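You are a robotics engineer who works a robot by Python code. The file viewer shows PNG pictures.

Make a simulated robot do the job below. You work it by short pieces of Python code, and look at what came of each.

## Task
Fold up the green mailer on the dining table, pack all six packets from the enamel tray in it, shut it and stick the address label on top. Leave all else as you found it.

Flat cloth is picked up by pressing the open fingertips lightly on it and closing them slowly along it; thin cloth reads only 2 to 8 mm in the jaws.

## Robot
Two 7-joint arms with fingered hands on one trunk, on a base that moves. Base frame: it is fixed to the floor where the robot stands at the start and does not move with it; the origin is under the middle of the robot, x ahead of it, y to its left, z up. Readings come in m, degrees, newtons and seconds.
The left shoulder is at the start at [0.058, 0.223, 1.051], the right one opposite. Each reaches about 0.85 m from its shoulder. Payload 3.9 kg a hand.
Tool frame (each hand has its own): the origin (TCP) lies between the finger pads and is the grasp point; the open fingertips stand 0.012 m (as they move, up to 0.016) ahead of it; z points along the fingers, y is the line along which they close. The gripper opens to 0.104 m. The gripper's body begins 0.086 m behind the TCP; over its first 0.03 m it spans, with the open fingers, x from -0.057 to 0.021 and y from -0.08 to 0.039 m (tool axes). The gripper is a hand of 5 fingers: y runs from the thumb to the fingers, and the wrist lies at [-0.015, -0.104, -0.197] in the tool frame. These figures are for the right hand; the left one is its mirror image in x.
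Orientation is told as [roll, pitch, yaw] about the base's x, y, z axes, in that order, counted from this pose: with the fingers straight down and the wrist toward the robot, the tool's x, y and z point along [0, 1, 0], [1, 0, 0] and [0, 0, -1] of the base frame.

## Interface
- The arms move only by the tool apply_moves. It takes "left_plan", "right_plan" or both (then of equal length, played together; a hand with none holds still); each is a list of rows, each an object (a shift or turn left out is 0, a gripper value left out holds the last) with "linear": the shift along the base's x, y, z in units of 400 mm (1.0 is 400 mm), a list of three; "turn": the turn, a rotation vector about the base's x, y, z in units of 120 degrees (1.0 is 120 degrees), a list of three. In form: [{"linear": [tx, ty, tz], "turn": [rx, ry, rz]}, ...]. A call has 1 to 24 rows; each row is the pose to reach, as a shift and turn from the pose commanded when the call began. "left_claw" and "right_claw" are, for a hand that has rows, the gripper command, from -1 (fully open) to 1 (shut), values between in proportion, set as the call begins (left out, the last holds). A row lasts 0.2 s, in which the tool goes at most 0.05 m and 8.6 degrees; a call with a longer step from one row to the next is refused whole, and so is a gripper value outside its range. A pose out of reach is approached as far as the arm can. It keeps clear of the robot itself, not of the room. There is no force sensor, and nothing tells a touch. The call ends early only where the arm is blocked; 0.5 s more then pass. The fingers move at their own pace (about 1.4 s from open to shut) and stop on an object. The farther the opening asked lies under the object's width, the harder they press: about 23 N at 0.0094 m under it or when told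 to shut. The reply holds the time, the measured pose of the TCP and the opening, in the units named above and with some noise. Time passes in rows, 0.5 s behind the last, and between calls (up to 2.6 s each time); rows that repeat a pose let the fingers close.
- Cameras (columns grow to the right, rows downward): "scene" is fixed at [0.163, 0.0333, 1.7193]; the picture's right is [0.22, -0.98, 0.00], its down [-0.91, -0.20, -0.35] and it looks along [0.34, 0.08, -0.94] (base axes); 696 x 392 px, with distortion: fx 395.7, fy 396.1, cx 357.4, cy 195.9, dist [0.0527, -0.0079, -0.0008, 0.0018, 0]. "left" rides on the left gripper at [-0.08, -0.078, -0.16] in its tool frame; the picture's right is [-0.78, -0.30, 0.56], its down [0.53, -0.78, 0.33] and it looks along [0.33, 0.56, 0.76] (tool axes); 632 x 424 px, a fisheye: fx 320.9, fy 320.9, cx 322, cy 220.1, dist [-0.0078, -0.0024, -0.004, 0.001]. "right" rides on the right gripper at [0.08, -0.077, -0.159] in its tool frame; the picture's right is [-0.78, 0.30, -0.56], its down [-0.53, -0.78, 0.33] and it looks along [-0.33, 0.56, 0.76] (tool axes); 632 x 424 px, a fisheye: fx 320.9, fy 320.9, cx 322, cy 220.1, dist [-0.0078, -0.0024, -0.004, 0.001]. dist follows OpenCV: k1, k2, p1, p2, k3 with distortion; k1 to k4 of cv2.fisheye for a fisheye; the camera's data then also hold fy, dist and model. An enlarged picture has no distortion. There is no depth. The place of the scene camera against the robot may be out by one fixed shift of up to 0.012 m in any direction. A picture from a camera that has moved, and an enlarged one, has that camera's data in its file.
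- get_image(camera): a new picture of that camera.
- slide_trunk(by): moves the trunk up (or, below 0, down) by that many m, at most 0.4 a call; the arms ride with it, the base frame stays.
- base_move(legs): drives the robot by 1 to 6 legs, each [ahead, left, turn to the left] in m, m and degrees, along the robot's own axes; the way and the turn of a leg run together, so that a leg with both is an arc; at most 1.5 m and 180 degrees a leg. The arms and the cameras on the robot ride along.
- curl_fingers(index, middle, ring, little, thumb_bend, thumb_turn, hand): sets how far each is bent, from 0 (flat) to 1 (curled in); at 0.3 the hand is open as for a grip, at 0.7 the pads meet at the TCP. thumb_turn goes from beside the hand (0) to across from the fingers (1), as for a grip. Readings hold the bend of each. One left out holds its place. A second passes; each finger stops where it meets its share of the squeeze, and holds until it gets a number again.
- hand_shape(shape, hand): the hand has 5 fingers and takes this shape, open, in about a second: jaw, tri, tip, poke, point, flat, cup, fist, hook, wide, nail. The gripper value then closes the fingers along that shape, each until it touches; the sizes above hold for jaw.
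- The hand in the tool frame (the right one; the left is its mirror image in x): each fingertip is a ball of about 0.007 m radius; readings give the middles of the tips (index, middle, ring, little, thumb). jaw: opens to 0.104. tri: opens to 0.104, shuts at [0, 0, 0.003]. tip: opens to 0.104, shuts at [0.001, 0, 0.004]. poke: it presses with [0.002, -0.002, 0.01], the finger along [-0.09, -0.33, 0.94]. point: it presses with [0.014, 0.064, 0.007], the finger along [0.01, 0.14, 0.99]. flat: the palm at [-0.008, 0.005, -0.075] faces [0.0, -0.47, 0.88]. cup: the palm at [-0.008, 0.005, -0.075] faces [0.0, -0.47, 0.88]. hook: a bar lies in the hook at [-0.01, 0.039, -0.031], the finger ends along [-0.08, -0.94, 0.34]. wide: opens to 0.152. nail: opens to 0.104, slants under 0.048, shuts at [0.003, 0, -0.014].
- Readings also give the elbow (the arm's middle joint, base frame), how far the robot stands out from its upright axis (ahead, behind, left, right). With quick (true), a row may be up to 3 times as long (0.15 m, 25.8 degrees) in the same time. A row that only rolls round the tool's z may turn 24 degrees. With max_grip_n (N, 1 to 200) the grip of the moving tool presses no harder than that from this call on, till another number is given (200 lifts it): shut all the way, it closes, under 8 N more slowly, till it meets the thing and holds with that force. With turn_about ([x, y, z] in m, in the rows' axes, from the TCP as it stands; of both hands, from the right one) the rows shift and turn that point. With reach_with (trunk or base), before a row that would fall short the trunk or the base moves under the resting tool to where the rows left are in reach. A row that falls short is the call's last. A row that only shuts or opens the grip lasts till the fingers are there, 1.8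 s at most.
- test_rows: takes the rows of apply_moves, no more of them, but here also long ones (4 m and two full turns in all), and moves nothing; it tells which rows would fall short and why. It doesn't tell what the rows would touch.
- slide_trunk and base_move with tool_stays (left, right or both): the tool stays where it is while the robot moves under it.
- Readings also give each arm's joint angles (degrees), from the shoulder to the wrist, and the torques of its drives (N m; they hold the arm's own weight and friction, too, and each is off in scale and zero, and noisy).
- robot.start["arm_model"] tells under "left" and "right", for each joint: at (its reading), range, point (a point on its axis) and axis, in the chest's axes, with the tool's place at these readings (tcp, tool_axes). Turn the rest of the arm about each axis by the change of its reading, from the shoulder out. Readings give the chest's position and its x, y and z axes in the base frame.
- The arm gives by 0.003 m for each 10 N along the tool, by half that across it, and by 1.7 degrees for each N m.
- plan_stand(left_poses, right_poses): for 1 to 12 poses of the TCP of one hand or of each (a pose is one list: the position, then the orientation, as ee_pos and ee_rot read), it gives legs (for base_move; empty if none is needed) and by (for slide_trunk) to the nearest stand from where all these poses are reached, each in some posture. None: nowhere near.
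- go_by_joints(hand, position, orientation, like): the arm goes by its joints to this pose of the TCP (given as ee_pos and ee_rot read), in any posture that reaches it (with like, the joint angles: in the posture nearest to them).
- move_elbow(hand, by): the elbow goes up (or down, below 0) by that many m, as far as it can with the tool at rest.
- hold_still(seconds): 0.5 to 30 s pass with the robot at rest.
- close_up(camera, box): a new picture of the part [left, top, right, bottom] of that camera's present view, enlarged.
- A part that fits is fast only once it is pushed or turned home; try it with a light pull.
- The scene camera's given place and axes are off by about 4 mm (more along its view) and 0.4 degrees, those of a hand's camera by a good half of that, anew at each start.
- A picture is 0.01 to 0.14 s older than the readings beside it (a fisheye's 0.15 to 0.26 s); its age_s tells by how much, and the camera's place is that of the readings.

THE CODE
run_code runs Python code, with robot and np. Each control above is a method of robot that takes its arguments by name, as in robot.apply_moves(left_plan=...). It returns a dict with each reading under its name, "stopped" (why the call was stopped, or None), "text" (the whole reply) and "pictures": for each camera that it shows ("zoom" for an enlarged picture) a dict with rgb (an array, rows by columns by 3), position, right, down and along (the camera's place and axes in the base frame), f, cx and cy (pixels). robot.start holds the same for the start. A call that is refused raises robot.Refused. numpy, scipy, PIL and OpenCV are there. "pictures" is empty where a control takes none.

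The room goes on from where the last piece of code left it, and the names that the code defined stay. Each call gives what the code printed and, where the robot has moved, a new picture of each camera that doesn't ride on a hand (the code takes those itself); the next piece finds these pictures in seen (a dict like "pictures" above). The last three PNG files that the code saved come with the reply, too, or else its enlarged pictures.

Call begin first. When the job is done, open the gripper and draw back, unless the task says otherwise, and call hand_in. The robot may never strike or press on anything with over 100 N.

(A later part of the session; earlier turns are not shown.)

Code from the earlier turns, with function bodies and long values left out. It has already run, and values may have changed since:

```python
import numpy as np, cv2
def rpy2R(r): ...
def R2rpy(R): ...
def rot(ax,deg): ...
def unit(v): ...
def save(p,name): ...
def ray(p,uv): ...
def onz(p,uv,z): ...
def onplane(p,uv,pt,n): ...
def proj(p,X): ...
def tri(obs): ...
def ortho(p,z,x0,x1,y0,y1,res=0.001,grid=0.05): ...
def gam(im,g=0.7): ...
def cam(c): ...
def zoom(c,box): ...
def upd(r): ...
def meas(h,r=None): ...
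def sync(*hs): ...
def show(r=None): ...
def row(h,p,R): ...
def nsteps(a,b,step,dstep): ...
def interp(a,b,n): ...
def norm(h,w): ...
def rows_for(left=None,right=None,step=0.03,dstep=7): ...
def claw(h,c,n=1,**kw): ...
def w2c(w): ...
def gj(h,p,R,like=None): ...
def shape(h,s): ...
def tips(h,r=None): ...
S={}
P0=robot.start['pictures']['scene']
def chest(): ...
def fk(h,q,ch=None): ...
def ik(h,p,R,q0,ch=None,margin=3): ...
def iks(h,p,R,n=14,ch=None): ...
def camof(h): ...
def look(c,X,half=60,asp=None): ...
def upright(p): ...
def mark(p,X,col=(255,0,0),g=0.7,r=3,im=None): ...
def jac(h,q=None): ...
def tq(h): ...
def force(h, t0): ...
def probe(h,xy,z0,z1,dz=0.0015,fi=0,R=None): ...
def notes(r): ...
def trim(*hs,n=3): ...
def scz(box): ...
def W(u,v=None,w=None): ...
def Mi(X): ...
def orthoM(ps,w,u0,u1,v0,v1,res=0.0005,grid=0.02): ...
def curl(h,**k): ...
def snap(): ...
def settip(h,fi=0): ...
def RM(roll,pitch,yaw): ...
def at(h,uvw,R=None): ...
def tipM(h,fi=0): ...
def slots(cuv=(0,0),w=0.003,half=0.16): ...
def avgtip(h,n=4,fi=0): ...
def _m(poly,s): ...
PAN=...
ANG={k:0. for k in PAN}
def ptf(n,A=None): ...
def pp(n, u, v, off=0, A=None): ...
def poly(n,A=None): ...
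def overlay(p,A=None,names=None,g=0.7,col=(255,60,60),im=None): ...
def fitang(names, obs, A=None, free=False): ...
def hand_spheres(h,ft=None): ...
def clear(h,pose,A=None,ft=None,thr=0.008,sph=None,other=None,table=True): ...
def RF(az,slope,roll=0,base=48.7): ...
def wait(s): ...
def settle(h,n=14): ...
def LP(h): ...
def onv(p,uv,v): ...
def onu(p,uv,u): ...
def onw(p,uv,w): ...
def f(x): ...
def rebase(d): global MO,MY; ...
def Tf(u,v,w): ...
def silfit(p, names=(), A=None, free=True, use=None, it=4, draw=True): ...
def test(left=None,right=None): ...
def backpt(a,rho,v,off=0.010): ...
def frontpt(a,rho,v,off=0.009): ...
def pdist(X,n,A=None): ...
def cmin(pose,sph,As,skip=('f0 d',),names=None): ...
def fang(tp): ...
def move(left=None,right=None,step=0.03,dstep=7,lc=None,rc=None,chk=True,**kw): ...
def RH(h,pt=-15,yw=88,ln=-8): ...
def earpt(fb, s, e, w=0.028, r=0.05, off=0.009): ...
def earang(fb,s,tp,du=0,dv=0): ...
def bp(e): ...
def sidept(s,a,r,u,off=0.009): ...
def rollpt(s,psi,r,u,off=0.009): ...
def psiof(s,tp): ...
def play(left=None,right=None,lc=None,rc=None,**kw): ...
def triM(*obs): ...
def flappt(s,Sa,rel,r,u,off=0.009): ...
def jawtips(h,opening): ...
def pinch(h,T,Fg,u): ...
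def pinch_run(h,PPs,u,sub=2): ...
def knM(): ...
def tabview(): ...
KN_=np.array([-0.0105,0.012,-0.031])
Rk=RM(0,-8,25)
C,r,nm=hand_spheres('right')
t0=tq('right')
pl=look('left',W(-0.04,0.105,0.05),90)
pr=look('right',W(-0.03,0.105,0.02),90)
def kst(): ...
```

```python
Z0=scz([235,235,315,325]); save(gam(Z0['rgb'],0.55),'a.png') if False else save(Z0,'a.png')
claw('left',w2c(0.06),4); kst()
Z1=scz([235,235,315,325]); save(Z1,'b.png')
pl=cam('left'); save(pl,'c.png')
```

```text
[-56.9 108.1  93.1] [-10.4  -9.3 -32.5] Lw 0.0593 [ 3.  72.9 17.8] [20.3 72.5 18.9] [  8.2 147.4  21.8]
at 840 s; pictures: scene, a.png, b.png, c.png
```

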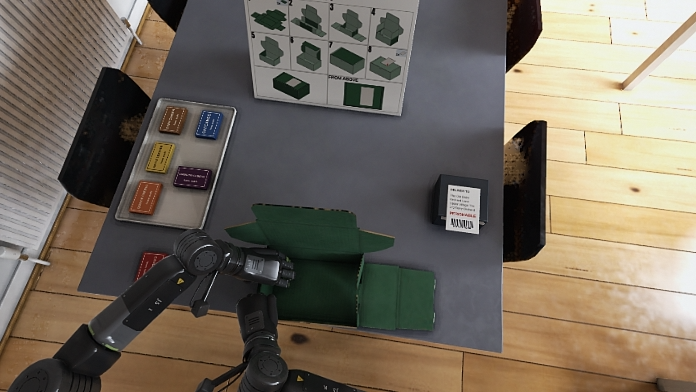

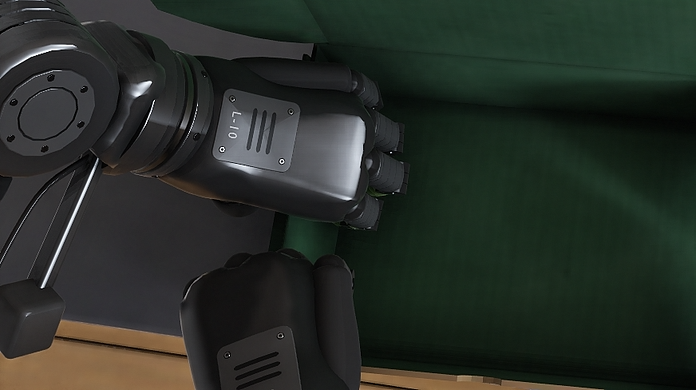

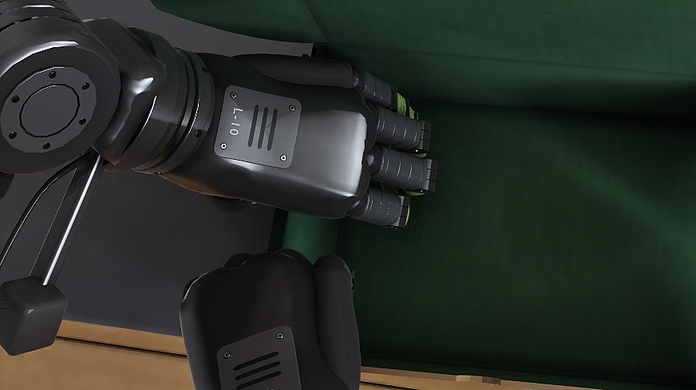

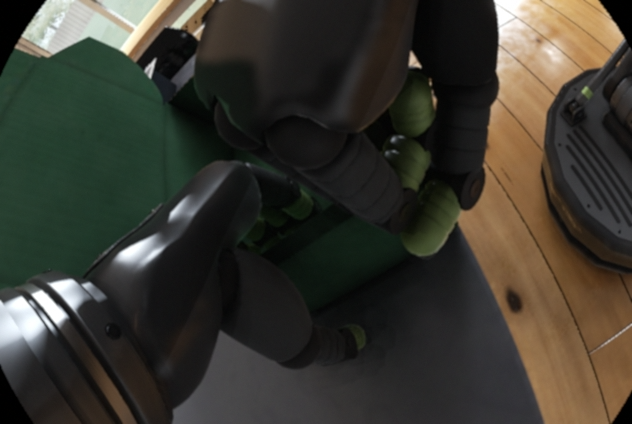

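```python
claw('left',w2c(0.035),3)
move(right=[at('right',(-0.056,0.105,0.10),Rk)],step=0.005)
move(right=[at('right',(-0.060,0.10,0.13),Rk),at('right',(-0.10,0.02,0.17),RM(0,-10,40))])
Z1=scz([235,235,315,325]); save(Z1,'a.png')
pr=look('right',W(-0.02,0.105,0.03),90); save(pr,'b.png')
pl=cam('left'); save(pl,'c.png')
print(S['r']['left_width'],tipM('left',0))
```

```text
0.036 [ 4.4 86.3 16.7]
at 846 s; pictures: scene, a.png, b.png, c.png
```

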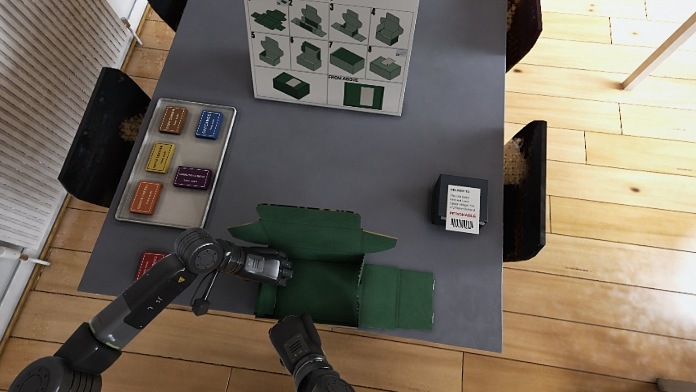

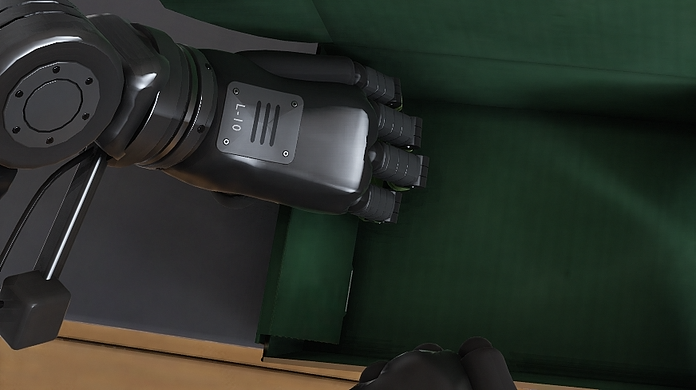

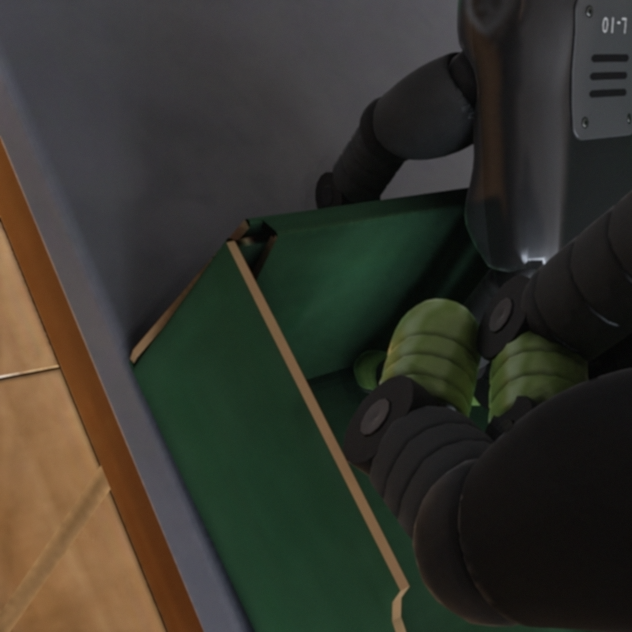

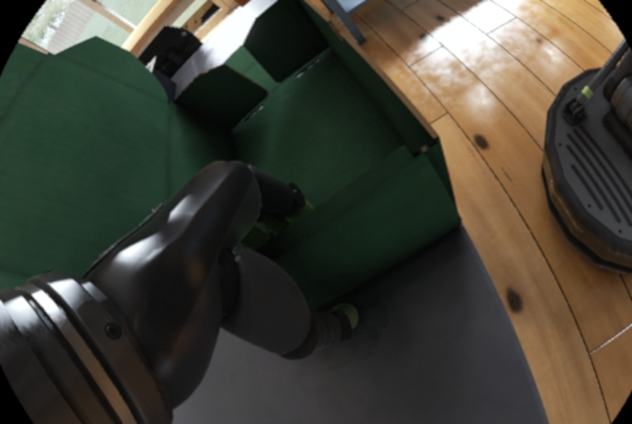

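```python
print(np.round(proj(P0,W(0,-0.106,0.003))), np.round(proj(P0,W(0,-0.28,0.003))))
Z1=scz([335,255,375,330]); save(Z1,'a.png')
Z2=scz([412,268,452,332]); save(Z2,'b.png')
pl=look('left',W(0.0,-0.106,0.003),50); save(pl,'c.png')
```

```text
[[360. 292.]] [[434. 300.]]
at 846 s; pictures: a.png, b.png, c.png
```

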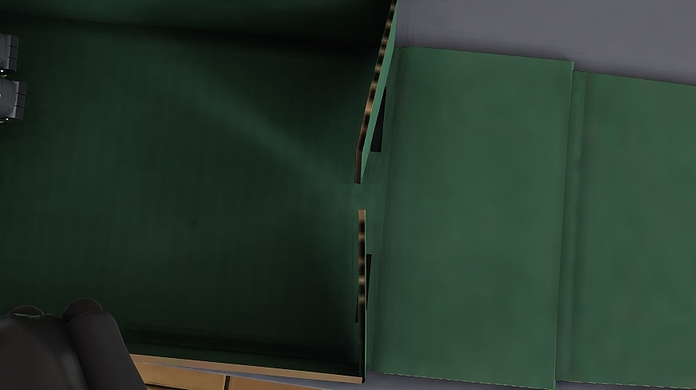

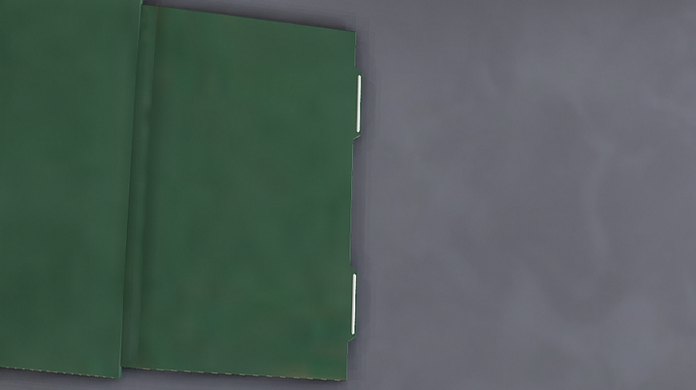

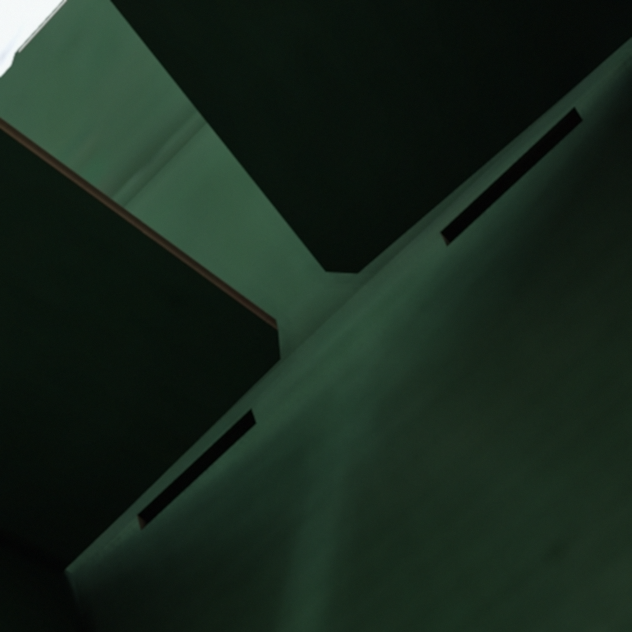

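```python
CAMP={'right':np.array([0.08,-0.077,-0.159]),'left':np.array([-0.08,-0.078,-0.16])}
CAMA={'right':np.array([-0.33,0.56,0.76]),'left':np.array([0.33,0.56,0.76])}
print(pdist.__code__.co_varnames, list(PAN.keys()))
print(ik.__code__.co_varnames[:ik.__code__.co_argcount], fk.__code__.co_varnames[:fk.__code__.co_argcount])
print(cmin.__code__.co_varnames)
print(PAN['SL'],PAN['spL'],PAN['IL'],PAN['eFL'],PAN['F'],PAN['lid'],PAN['dL'],PAN['tuck'])
```

```text
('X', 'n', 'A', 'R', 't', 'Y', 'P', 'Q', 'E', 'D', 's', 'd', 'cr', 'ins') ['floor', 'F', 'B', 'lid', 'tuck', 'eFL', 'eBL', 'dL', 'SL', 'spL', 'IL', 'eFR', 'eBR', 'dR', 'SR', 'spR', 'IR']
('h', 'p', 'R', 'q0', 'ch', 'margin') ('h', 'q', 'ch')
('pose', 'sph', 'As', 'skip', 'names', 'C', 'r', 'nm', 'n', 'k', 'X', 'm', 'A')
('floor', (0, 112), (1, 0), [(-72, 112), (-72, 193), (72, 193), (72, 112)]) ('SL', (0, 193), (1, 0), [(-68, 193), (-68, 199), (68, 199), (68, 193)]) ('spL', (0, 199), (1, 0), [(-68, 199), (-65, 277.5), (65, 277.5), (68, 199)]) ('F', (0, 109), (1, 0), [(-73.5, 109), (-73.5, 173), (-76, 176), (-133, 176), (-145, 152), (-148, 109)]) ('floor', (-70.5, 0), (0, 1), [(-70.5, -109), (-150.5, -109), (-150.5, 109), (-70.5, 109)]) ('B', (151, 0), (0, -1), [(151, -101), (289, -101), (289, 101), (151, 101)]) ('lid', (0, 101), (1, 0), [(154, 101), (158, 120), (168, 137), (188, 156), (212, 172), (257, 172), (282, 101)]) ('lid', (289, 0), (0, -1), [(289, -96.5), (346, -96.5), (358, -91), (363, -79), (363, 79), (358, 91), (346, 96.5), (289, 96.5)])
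at 846 s; pictures: none, as the robot has not moved
```

```python
def joints(h): return np.array(S['r'][h+'_joint angles'],float)
print(ik('right',*S['right'],joints('right')))
print(pdist(np.array([[0,0,0.05],[0,0,0.0015]]),'floor',ANG))
def hand_world(h,pose,sph=None):
    C,r,nm=sph if sph is not None else hand_spheres(h)
    return pose[0]+C@pose[1].T, r
def segd(a,b,C):
    d=b-a; s=np.clip((C-a)@d/(d@d),0,1); return np.linalg.norm(C-(a+s[:,None]*d),axis=1)
def viewsearch(h,targ,cams,n=3000,seed=0,A=None,maxoff=42,minclr=0.015,ignore=(),R0=None,top=8):
    """cams: function(rng)->camera position in M. returns best poses"""
    from scipy.spatial.transform import Rotation as Ro
    A=A or ANG; rng=np.random.default_rng(seed); o='left' if h=='right' else 'right'
    sph=hand_spheres(h); Co,ro=hand_world(o,S[o]); keep=np.array([not n_.startswith('cam') for n_ in sph[2]])
    T=W(*targ); out=[]; R0=S[h][1] if R0 is None else R0
    for k in range(n):
        c=W(*cams(rng)); R=Ro.from_rotvec(rng.normal(size=3)*0.5).as_matrix()@R0
        d=(T-c); L=np.linalg.norm(d); d/=L
        if np.degrees(np.arccos(d@R@CAMA[h]/np.linalg.norm(CAMA[h])))>maxoff: continue
        p=c-R@CAMP[h]; Cw=p+sph[0]@R.T
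        if (segd(c,T,Cw[keep])-sph[1][keep]).min()<0.012: continue
        if (segd(c,T,Co)-ro).min()<0.003: continue
        if (np.linalg.norm(Cw[:,None]-Co[None],axis=2)-sph[1][:,None]-ro[None]).min()<minclr+0.005: continue
        X=np.array([Mi(x) for x in Cw])
        if (X[:,2]-sph[1]).min()<minclr: continue
        if min((pdist(X,nn,A)-sph[1]).min() for nn in PAN)<minclr: continue
        Ls=np.array([Mi(c+(T-c)*s) for s in np.linspace(0,1-0.012/L,60)])
        if min(pdist(Ls,nn,A).min() for nn in PAN if nn not in ignore)<0.001: continue
        out.append((L+0.05*np.linalg.norm(Ro.from_matrix(R@R0.T).as_rotvec()),L,p,R,Mi(c)))
    out.sort(key=lambda x:x[0])
    return out[:top]
ANG.update(spL=65,IL=115)
res=viewsearch('right',(-0.04,0.102,0.005),lambda g:(g.uniform(-0.09,0.0),g.uniform(-0.15,0.03),g.uniform(0.1,0.25)),ignore=('floor','IL'))
for s_,L,p,R,c in res: print(round(L,3),np.round(Mi(p),3),np.round(c,3),test(right=[(p,R)])[:40])
```

```text
(array([ 68.0665,  30.1049, -62.136 , 119.0869,  46.2959, -73.3705,  35.5305]), 5.6580552454322446e-06)
[ 0.047  -0.0015]
0.257 [-0.023  0.019  0.053] [-0.068  0.004  0.241] every row is in reach
0.26 [-0.027  0.004  0.051] [-0.064 -0.005  0.241] every row is in reach
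0.261 [-0.035  0.001  0.052] [-0.071 -0.001  0.243] every row is in reach
0.25 [-0.016 -0.006  0.046] [-0.056  0.006  0.235] every row is in reach
0.266 [0.041 0.038 0.096] [-0.05  -0.127  0.138] every row is in reach
0.285 [-0.001  0.04   0.103] [-0.071 -0.126  0.174] every row is in reach
0.264 [-0.085  0.078  0.078] [-0.077 -0.075  0.197] every row is in reach
0.308 [0.008 0.029 0.118] [-0.071 -0.116  0.22 ] every row is in reach
at 846 s; pictures: scene
```

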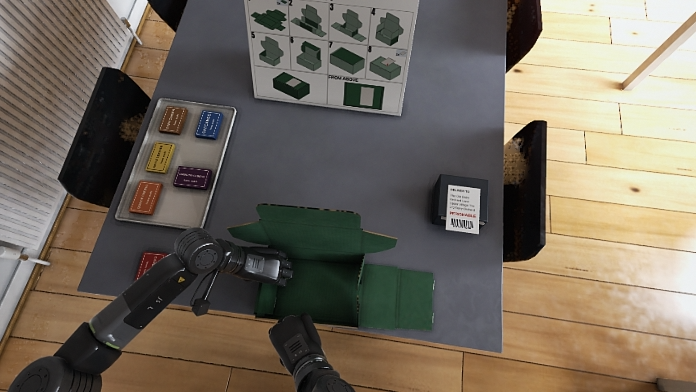

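```python
from scipy.spatial.transform import Rotation as Ro, Slerp
def pathclr(h,wps,n=8,A=None,thr=0.012,other=True):
    o='left' if h=='right' else 'right'
    prev=S[h]
    for k,wp in enumerate(wps):
        sl=Slerp([0,1],Ro.from_matrix([prev[1],wp[1]]))
        for s in np.linspace(0,1,n+1)[1:]:
            c=clear(h,(prev[0]+(wp[0]-prev[0])*s,sl(s).as_matrix()),A=A,thr=thr,other=S[o] if other else None)
            if c: print(k,round(s,2),c[:150])
        prev=wp
VR=(res[5][2],res[5][3])
wps=[(VR[0]+np.array([-0.03,-0.02,0.04]),VR[1]),VR]
pathclr('right',wps)
```

```text
at 846 s; pictures: none, as the robot has not moved
```

```python
move(right=wps)
def enh(p,g=0.55):
    return dict(p,rgb=(255*(p['rgb']/255.)**g).astype(np.uint8))
def tabshot(name,c=(-0.04,0.104,0.03),half=55):
    p=look('right',W(*c),half); save(enh(p),name); return p
pa=tabshot('a.png')
claw('left',1,4); print(S['r']['left_width'],tipM('left',0),tipM('left',4))
pb=tabshot('b.png')
```

```text
0.0 [  2.5 105.8  18.3] [  7.2 122.8  21. ]
at 852 s; pictures: scene, a.png, b.png
```

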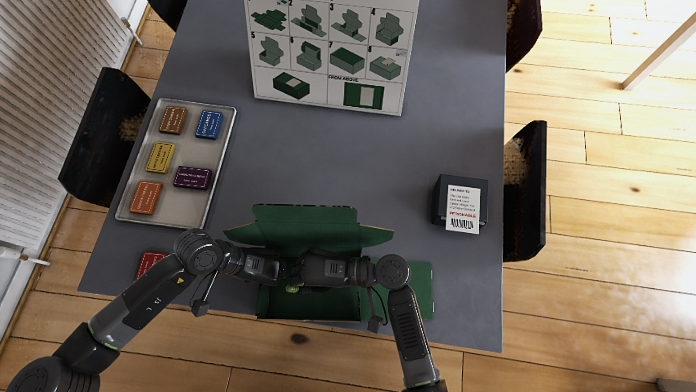

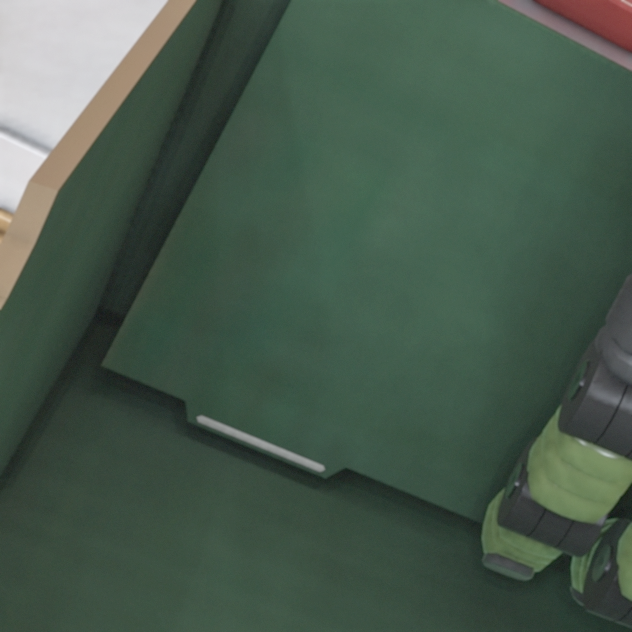

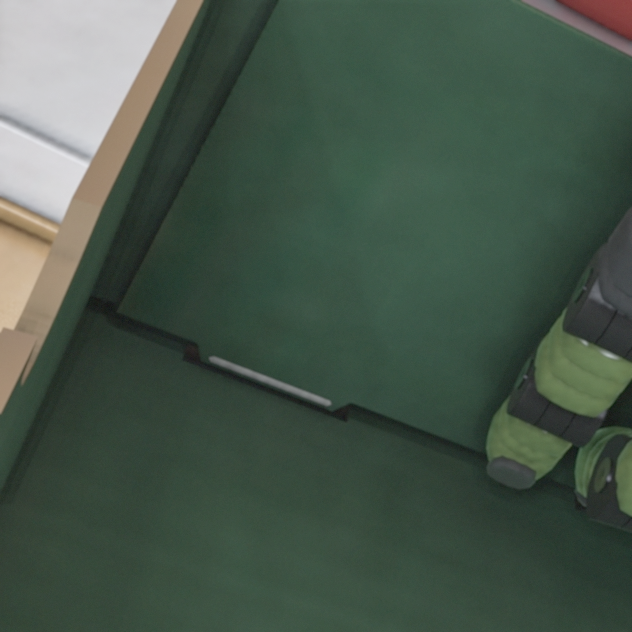

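```python
wait(0.5); print(S['r']['left_width'],tipM('left',0),tipM('left',1),tipM('left',4), S['r']['left_bend'])
pa=tabshot('a.png',(-0.04,0.105,0.006),28)
tl0=tq('left'); PL0=S['left']
move(left=[(PL0[0]+np.array([0,0,-0.005]),PL0[1])],step=0.002)
print(S['r']['left_width'],tipM('left',0),tipM('left',1),tipM('left',4),force('left',tl0))
pb=tabshot('b.png',(-0.04,0.105,0.006),28)
```

```text
0.0 [  3.  104.7  18. ] [ 19.  104.8  19.4] [  7.7 121.7  20.7] [0.68, 0.71, 0.71, 0.72, 0.66, 1.0]
0.0 [  2.6 106.4  15.5] [ 18.6 106.4  17. ] [  7.4 123.4  18.1] [ 1.0243 -0.0835 -4.4463]
at 853 s; pictures: scene, a.png, b.png
```

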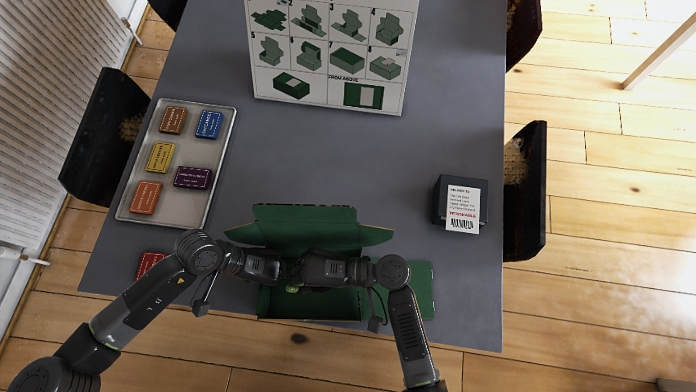

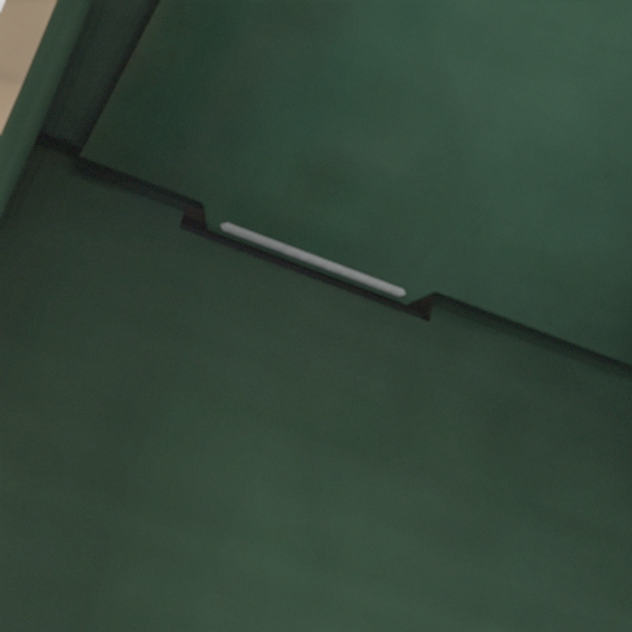

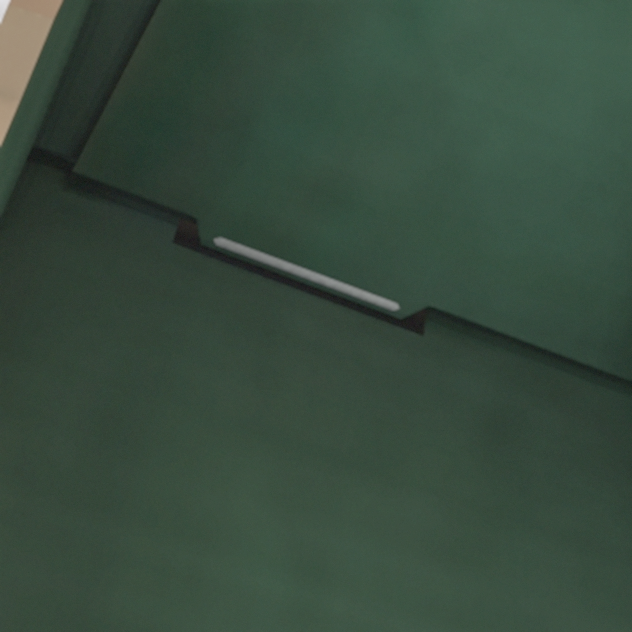

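```python
for wd in [0.008,0.014,0.022,0.035]:
    claw('left',w2c(wd),2); print(wd,S['r']['left_width'],tipM('left',0),tipM('left',4))
    if wd==0.014: pa=tabshot('a.png',(-0.04,0.105,0.02),45)
pb=tabshot('b.png',(-0.04,0.105,0.02),45)
```

```text
0.008 0.0084 [ 2.8 98.5 12.9] [  6.7 125.8  14.9]
0.014 0.0117 [ 2.  97.5 12.7] [  8.  125.8  15.9]
0.022 0.0227 [ 2.2 90.8 13.2] [  8.2 127.8  15.1]
0.035 0.036 [ 1.8 85.1 13.1] [  8.2 134.1  15.9]
at 857 s; pictures: scene, a.png, b.png
```

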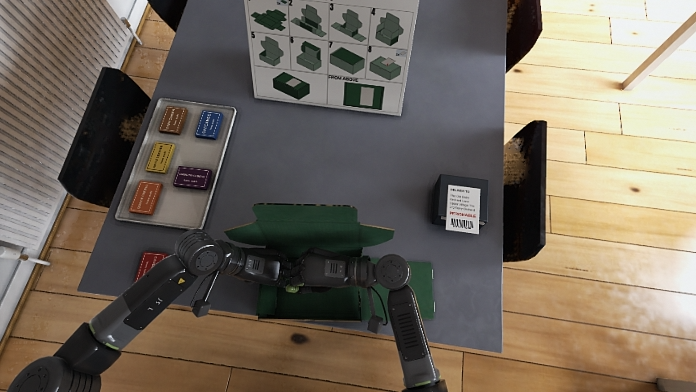

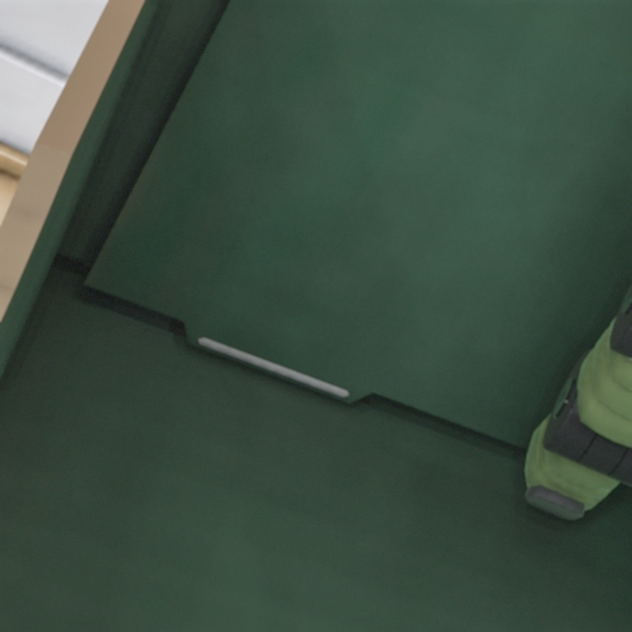

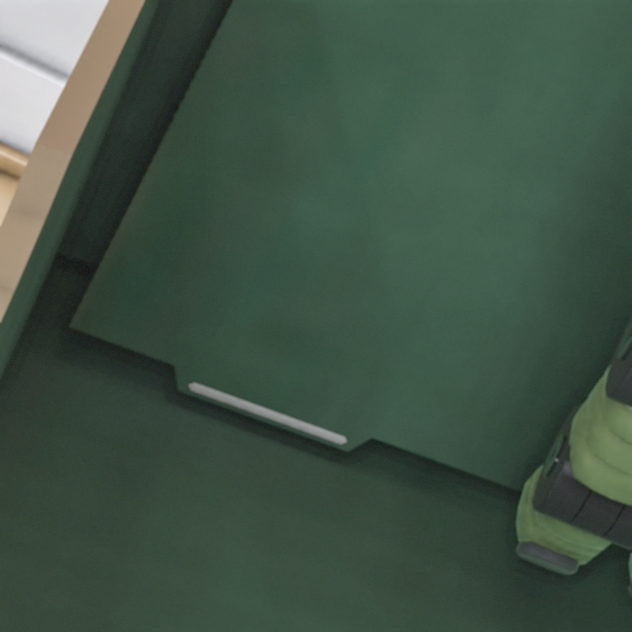

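```python
move(left=[(PL0[0]+np.array([0,0,0.005]),PL0[1])],step=0.005)
claw('left',w2c(0.012),2); claw('left',1,4)
print(S['r']['left_width'],tipM('left',0),tipM('left',4))
tl0=tq('left'); ims=[]
def tabim(c=(-0.04,0.105,0.006),half=28):
    p=look('right',W(*c),half); return enh(p)['rgb']
ims.append(tabim())
for dz in [-0.003,-0.010,-0.017]:
    move(left=[(PL0[0]+np.array([0,0,dz]),PL0[1])],step=0.003)
    print(dz,S['r']['left_width'],tipM('left',0),tipM('left',4),np.round(force('left',tl0),1))
    ims.append(tabim())
from PIL import Image
def grid(ims,name,nc=2,sc=1.0):
    h=max(i.shape[0] for i in ims); w=max(i.shape[1] for i in ims); nr=(len(ims)+nc-1)//nc
    G=np.zeros((h*nr,w*nc,3),np.uint8)
    for k,i in enumerate(ims): G[(k//nc)*h:(k//nc)*h+i.shape[0],(k%nc)*w:(k%nc)*w+i.shape[1]]=i
    I=Image.fromarray(G)
    if sc!=1: I=I.resize((int(I.width*sc),int(I.height*sc)),Image.LANCZOS)
    I.save(name)
grid([i[100:450] for i in ims],'a.png')
```

```text
0.0133 [ 3.4 98.  23.3] [  7.4 116.2  27.5]
-0.003 0.0121 [ 3.3 96.9 24.1] [  8.3 115.2  26.7] [ 1.6 -0.4 -9.8]
-0.01 0.0125 [ 5.2 97.3 22.8] [ 10.1 115.6  25.4] [  0.8  -0.9 -17.8]
-0.017 0.0122 [ 3.3 97.7 20.1] [  8.8 115.1  22.5] [  3.8  -3.5 -25.8]
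at 863 s; pictures: scene, a.png
```

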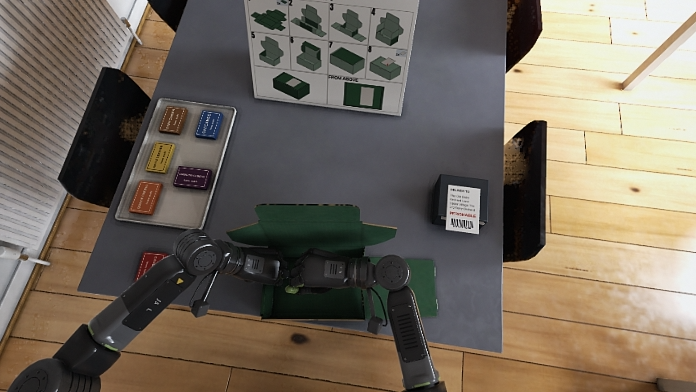

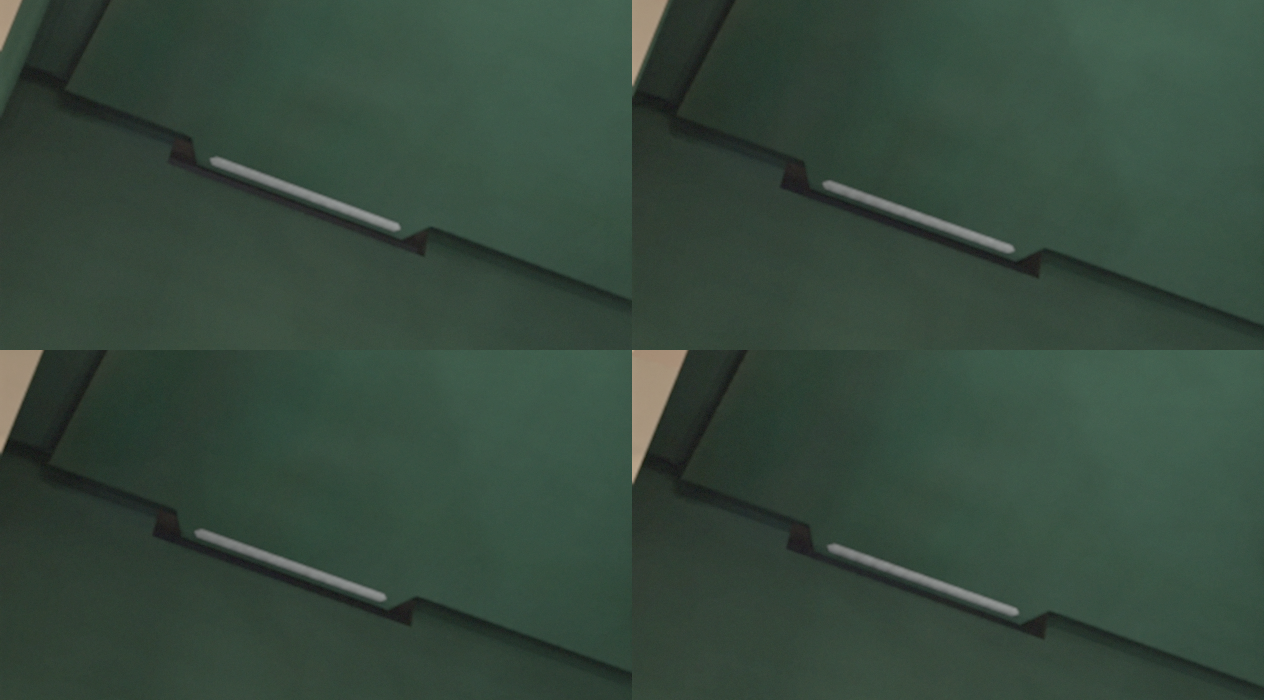

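```python
move(left=[(PL0[0]+np.array([0,0,-0.001]),PL0[1])],step=0.004)
print(S['r']['left_width'],tipM('left',0),tipM('left',4),np.round(force('left',tl0),1))
pa=look('right',W(-0.05,0.10,0.05),60); save(enh(pa),'a.png')
res=viewsearch('right',(-0.072,0.102,0.086),lambda g:(g.uniform(-0.32,-0.15),g.uniform(0.09,0.11),g.uniform(0.085,0.11)),ignore=('floor','IL','SL','spL','F','eFL'),R0=RM(0,-60,0),n=4000)
for s_,L,p,R,c in res: print(round(L,3),np.round(Mi(p),3),np.round(c,3),test(right=[(p,R)])[:100])
```

```text
0.0109 [ 2.3 97.6 21.5] [  7.5 116.1  24.4] [-2.3  1.3 -1.4]
0.083 [0.018 0.013 0.132] [-0.154  0.092  0.094] every row is in reach
0.084 [-0.004 -0.014  0.125] [-0.156  0.101  0.088] every row is in reach
0.089 [0.015 0.007 0.103] [-0.159  0.092  0.1  ] every row is in reach
0.086 [0.002 0.023 0.165] [-0.158  0.102  0.088] every row is in reach
0.093 [0.019 0.042 0.157] [-0.162  0.092  0.108] every row is in reach
0.095 [-0.009 -0.007  0.119] [-0.165  0.107  0.103] every row is in reach
0.089 [0.006 0.03  0.165] [-0.161  0.095  0.089] right hand would fall short: row 1 (row 1: the arm would meet the robot's body; short by 0.014 m and
0.086 [0.009 0.011 0.145] [-0.156  0.103  0.103] every row is in reach
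at 864 s; pictures: scene, a.png
```

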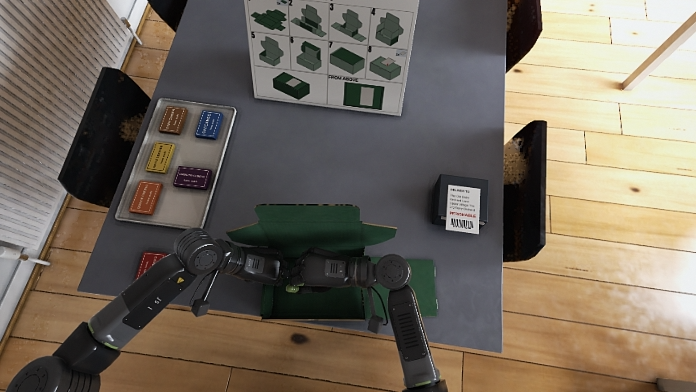

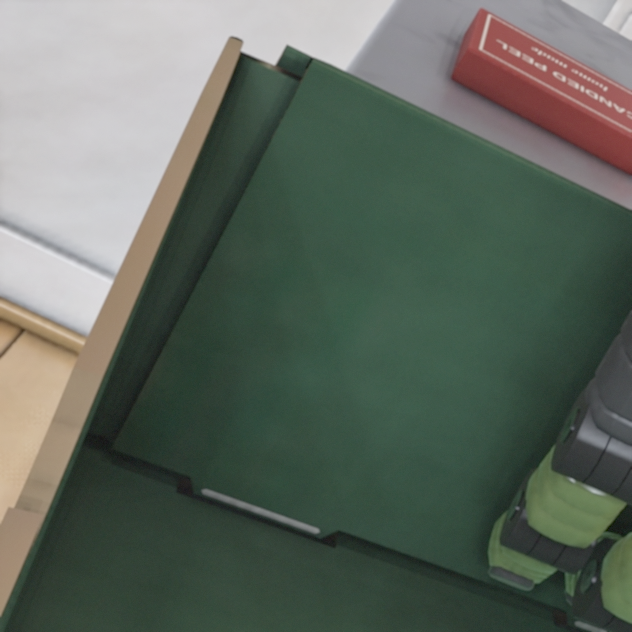

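```python
Zs=scz([170,200,450,357]); d=silfit(Zs,use=['IR','SR']); print(d)
VF=(res[1][2],res[1][3])
print(np.round(Ro.from_matrix(VF[1]@S['right'][1].T).as_rotvec(degrees=True)))
sl=Slerp([0,1],Ro.from_matrix([S['right'][1],VF[1]]))
wps=[(S['right'][0]+np.array([-0.04,-0.04,0.06]),S['right'][1]),(W(-0.06,-0.03,0.17),sl(0.5).as_matrix()),(W(-0.05,-0.02,0.15),VF[1]),VF]
pathclr('right',wps,thr=0.02); print(test(right=wps))
```

```text
{'du': 8.0, 'dv': -4.3, 'dyaw': 5.0} inliers 0.64
{'du': 8.0, 'dv': -4.3, 'dyaw': 5.0}
[  13.  -35. -101.]
3 1.0 F/th p:19
every row is in reach
at 864 s; pictures: scene, 1233_zoom.png
```

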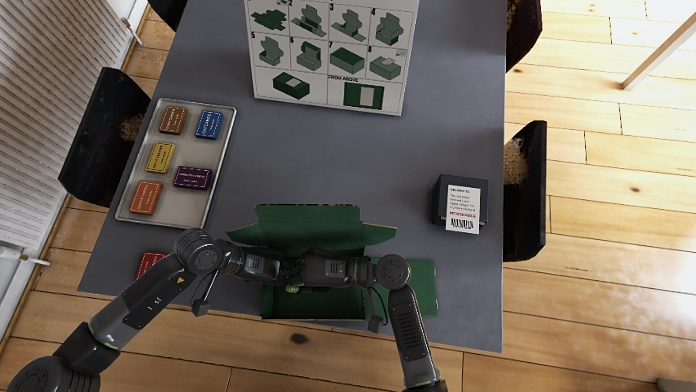

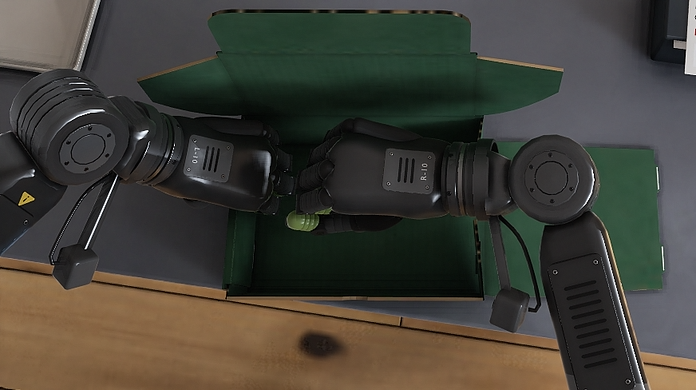

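```python
VFm=Mi(VF[0]); Rm_old=RM(0,0,0)
rebase(d)
VF=(W(*VFm),RM(0,0,0)@Rm_old.T@VF[1])
sl=Slerp([0,1],Ro.from_matrix([S['right'][1],VF[1]]))
wps=[(S['right'][0]+np.array([-0.04,-0.04,0.06]),S['right'][1]),(W(-0.06,-0.03,0.17),sl(0.5).as_matrix()),(W(-0.05,-0.02,0.15),VF[1]),VF]
move(right=wps)
p=cam('right'); print(Mi(p['position']))
pa=look('right',W(-0.068,0.109,0.08),22); save(enh(pa),'a.png')
save(enh(p),'b.png')
```

```text
MO in table frame [-105.7  -16.    -1. ] yaw 7.6
[-0.1586  0.1004  0.0854]
at 871 s; pictures: scene, a.png, b.png
```

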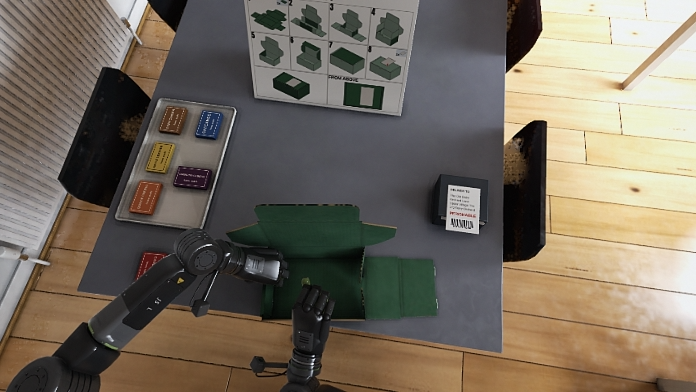

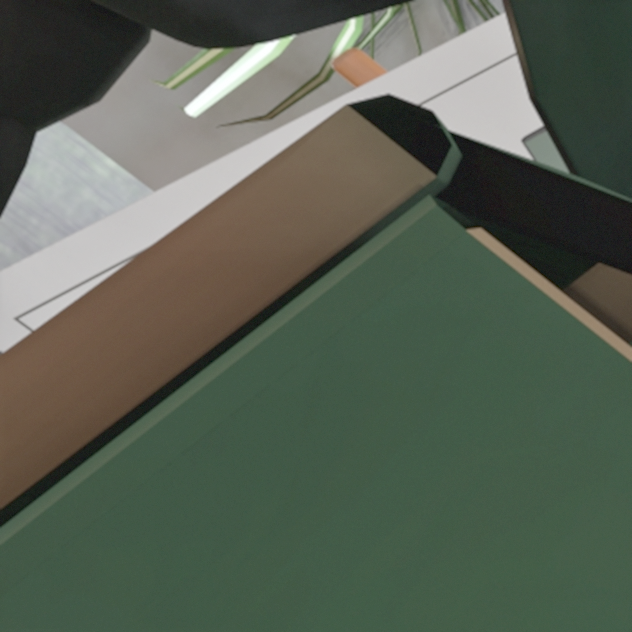

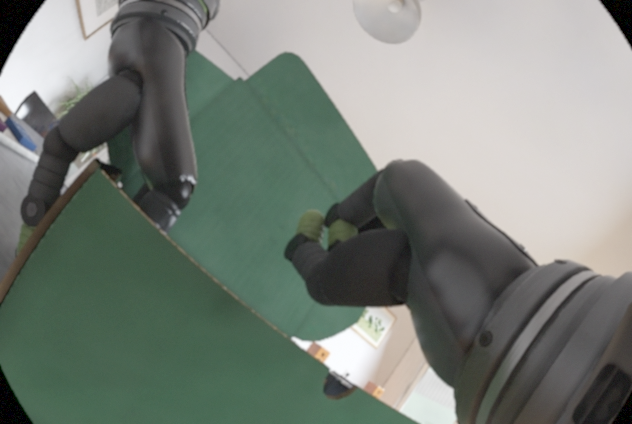

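```python
import cv2
def upright(p,im=None):
    im=p['rgb'] if im is None else im
    r=np.array(p['right']); dn=np.array(p['down'])
    ang=np.degrees(np.arctan2(r[2],-dn[2]))  # direction of world up in picture
    M=cv2.getRotationMatrix2D((im.shape[1]/2,im.shape[0]/2),ang,1)
    return cv2.warpAffine(im,M,(im.shape[1],im.shape[0]),flags=cv2.INTER_CUBIC)
pa=look('right',W(-0.068,0.107,0.08),55)
Image.fromarray(upright(pa,enh(pa,0.45)['rgb'])).save('a.png')
print(pa['f'], Mi(pa['position']))
```

```text
958.4 [-0.1586  0.1004  0.0854]
at 871 s; pictures: a.png
```

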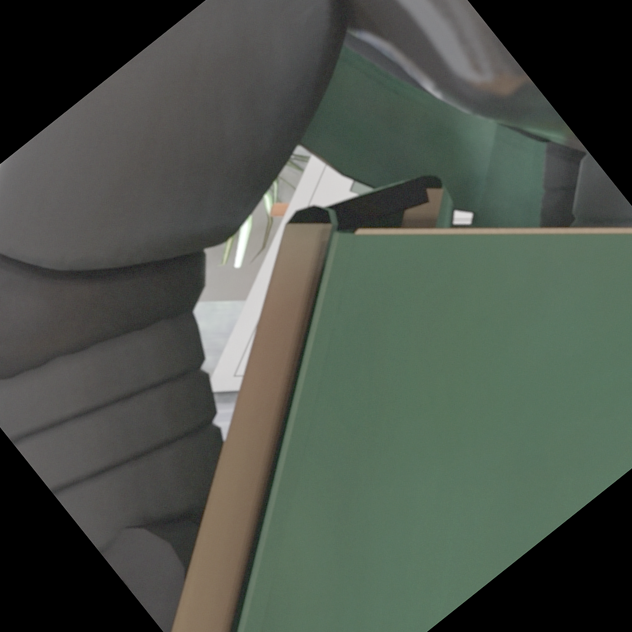

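```python
print({k:(v if k!='rgb' else v.shape) for k,v in pa.items()})
def ortho(p,org,ex,ey,wmm,hmm,sc=10,g=0.5,gridmm=5):
    """resample picture p on the M-plane org + a*ex + b*ey (mm); a right, b up; centred"""
    org=np.array(org,float);ex=np.array(ex,float);ey=np.array(ey,float)
    a=(np.arange(int(wmm*sc))+.5)/sc-wmm/2; b=hmm/2-(np.arange(int(hmm*sc))+.5)/sc
    O=W(*org/1000); EX=W(*(org+ex)/1000)-O; EY=W(*(org+ey)/1000)-O
    X=O+a[None,:,None]*EX+b[:,None,None]*EY
    uv=proj(p,X.reshape(-1,3)).reshape(len(b),len(a),2).astype(np.float32)
    im=cv2.remap((255*(p['rgb']/255.)**g).astype(np.uint8),uv[...,0],uv[...,1],cv2.INTER_CUBIC)
    if gridmm:
        a0=org@ex; b0=org@ey
        for t in np.arange(np.ceil((a0-wmm/2)/gridmm),np.floor((a0+wmm/2)/gridmm)+1)*gridmm:
            x=int((t-a0+wmm/2)*sc); cv2.line(im,(x,0),(x,8),(255,255,0),1); cv2.putText(im,'%d'%t,(x-10,20),0,0.35,(255,255,0),1)
            for s in np.arange(np.ceil((b0-hmm/2)/gridmm),np.floor((b0+hmm/2)/gridmm)+1)*gridmm:
                y=int((hmm/2-(s-b0))*sc); cv2.circle(im,(x,y),1,(255,255,0),-1)
        for s in np.arange(np.ceil((b0-hmm/2)/gridmm),np.floor((b0+hmm/2)/gridmm)+1)*gridmm:
            y=int((hmm/2-(s-b0))*sc); cv2.putText(im,'%d'%s,(2,y+4),0,0.35,(255,255,0),1)
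    return im
Image.fromarray(ortho(pa,(-70,107,78),(0,-1,0),(0,0,1),50,44,16,0.4)).save('a.png')
```

```text
{'position': array([0.0973, 0.2184, 0.8444]), 'right': array([-0.4566, -0.6699,  0.5855]), 'down': array([ 0.0534, -0.6775, -0.7336]), 'along': array([ 0.8881, -0.3037,  0.3451]), 'f': 958.4, 'cx': 1198.7, 'cy': 453.1, 'age_s': 0.241, 'rgb': (632, 632, 3)}
at 871 s; pictures: a.png
```

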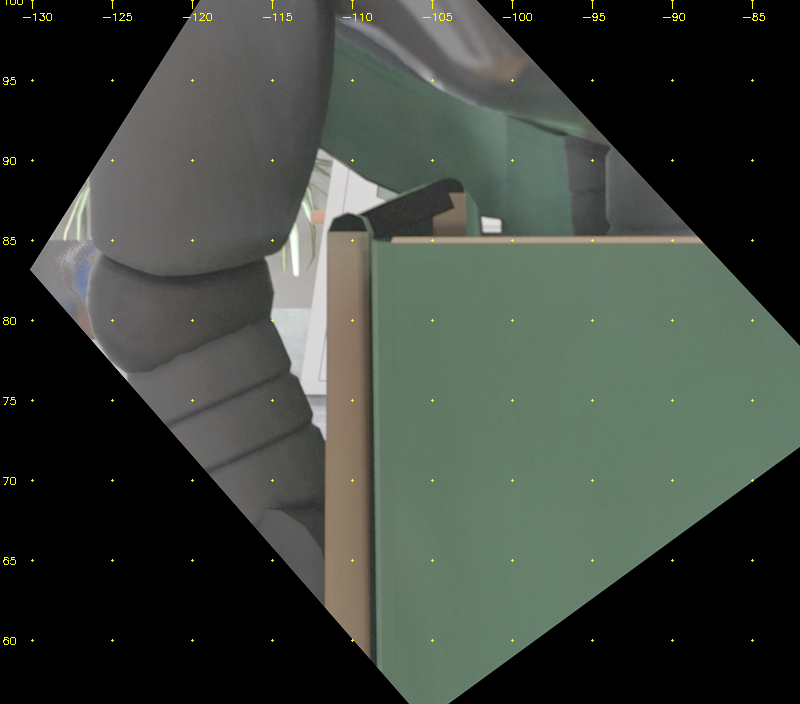

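```python
Rk=RM(0,-8,25)
wps=[(W(-0.05,-0.02,0.15),VF[1]),at('right',(-0.09,0.02,0.18),RM(0,-25,10)),at('right',(-0.085,0.05,0.16),Rk),at('right',(-0.056,0.103,0.13),Rk),at('right',(-0.056,0.103,0.105),Rk)]
pathclr('right',wps,thr=0.01)
print(test(right=wps))
```

```text
right hand would fall short: row 2, 3, 4, 5 (row 2: joint 5, 7 at its end (1 is at the shoulder); short by 0.007 m and 7.0 degrees; another posture of the arm reaches the last pose; with reach_with the robot looks for a place from which the rows are in reach)
at 871 s; pictures: scene
```

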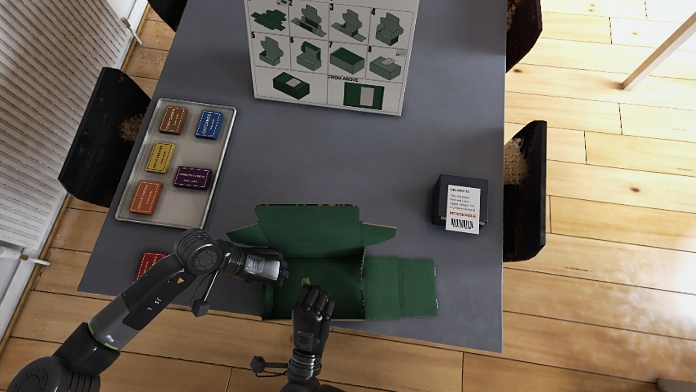

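```python
print(joints('right')); print([j['range'] for j in robot.start['arm_model']['right']['joints']] if 'joints' in robot.start['arm_model']['right'] else robot.start['arm_model']['right'])
sl=Slerp([0,1],Ro.from_matrix([VR[1],VF[1]]))
back=[(W(-0.05,-0.02,0.15),VF[1]),(W(-0.06,-0.03,0.17),sl(0.5).as_matrix()),(W(-0.06,-0.01,0.17),sl(0.2).as_matrix())]
wps=back+[at('right',(-0.085,0.05,0.17),Rk),at('right',(-0.056,0.103,0.13),Rk),at('right',(-0.056,0.103,0.105),Rk)]
pathclr('right',wps,thr=0.01)
print(test(right=wps))
```

```text
[ 60.   20.4 -91.4  97.8 124.4  86.4 -90.4]
{'at': [96.18, 35.23, -58.19, 100.67, -120.94, 100.33, -126.68], 'range': [[-66.0, 170.0], [-23.0, 147.0], [-147.0, 147.0], [2.0, 144.0], [-164.0, 164.0], [-115.0, 115.0], [-172.0, 172.0]], 'point': [[0.0375, -0.1537, 0.0003], [0.0375, -0.2232, 0.0003], [0.1173, -0.2799, 0.0091], [0.312, -0.3983, 0.0413], [0.3559, -0.3307, 0.0985], [0.4117, -0.1685, 0.2119], [0.4518, -0.1685, 0.1742]], 'axis': [[0.0, -1.0, -0.0001], [0.11, 0.0001, -0.9939], [0.8119, -0.5768, 0.0897], [-0.3956, -0.4307, 0.8112], [0.2716, 0.7889, 0.5513], [-0.5491, 0.5974, -0.5844], [0.7289, 0.0002, -0.6846]], 'slides': [False, False, False, False, False, False, False], 'tcp': [0.5482, -0.1534, 0.0353], 'tool_axes': [[-0.0001, 1.0, 0.0001], [0.9854, 0.0001, 0.1701], [0.1701, 0.0002, -0.9854]]}
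every row is in reach
at 871 s; pictures: scene
```

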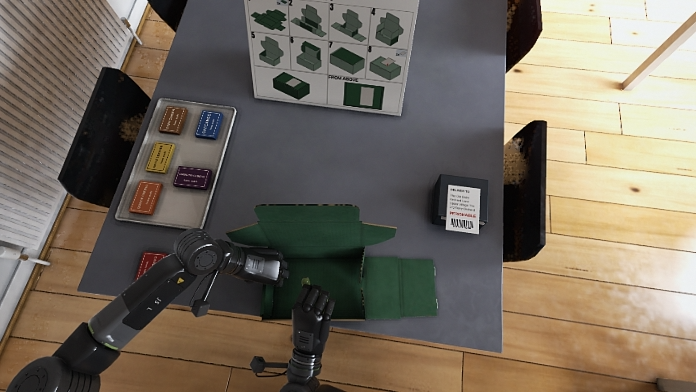

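```python
move(right=wps)
print(joints('right'))
def kavg(n=4):
    X=[];F=[]
    for i in range(n):
        wait(0.5) if i else None
        m=meas('right'); X.append(Mi(m[0]+m[1]@KN_)*1000); F.append(force('right',t0))
    print(np.round(np.mean(X,0),1),np.round(np.mean(F,0),1),tipM('left',0),tipM('left',4))
t0=tq('right')
for w in [0.095,0.088,0.078,0.068,0.060]:
    move(right=[at('right',(-0.056,0.103,w),Rk)],step=0.005)
    print(w,end=' '); kavg(3)
```

```text
[ 80.9  17.  -86.9 102.3  37.3 -65.2  59.7]
0.095 [-55.6 104.8  96.2] [ 0.7  1.9 -0.2] [  2.8 102.1  21.3] [  7.8 120.3  23.7]
0.088 [-56.5 103.3  92.7] [ 0.3  1.9 -9. ] [  1.9 100.1  20.2] [  7.7 119.4  24.1]
0.078 [-56.8 104.   92.3] [ -1.4  -2.7 -21.3] [  1.9 100.2  20. ] [  7.6 119.6  23.9]
0.068 [-56.2 105.6  92.1] [ -2.2  -2.8 -34.5] [  2.7 102.3  21.8] [  8.2 121.   24.5]
left [0.2572 0.2671 0.784 ] [0.3, 2.2, -82.5] w 0.0101 err [-3.5 -0.7  4. ] 0.3 q [75.7, 26.1, -71.5, 63.2, -81.5, 69.2, 121.5] elb [-0.0094, 0.4999, 0.9955]
right [0.1842 0.2505 0.817 ] [-0.7, -11.8, 37.9] w 0.0 err [-0.4  4.  30.4] 3.9 q [78.4, 17.0, -88.6, 101.8, 30.4, -62.3, 61.9] elb [0.0568, -0.144, 0.9947]
t 885.9 stopped None
Traceback (most recent call last):
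  File "code154", line 12, in <module>
    move(right=[at('right',(-0.056,0.103,w),Rk)],step=0.005)
    ~~~~^^^^^^^^^^^^^^^^^^^^^^^^^^^^^^^^^^^^^^^^^^^^^^^^^^^^
  File "code75", line 5, in move
    return play(**rows_for(left,right,step,dstep),lc=lc,rc=rc,**kw)
  File "code105", line 16, in play
    if err>0.028: show(); raise RuntimeError('large error %.4f'%err)
                          ^^^^^^^^^^^^^^^^^^^^^^^^^^^^^^^^^^^^^^^^^^
RuntimeError: large error 0.0306
at 886 s; pictures: scene
```

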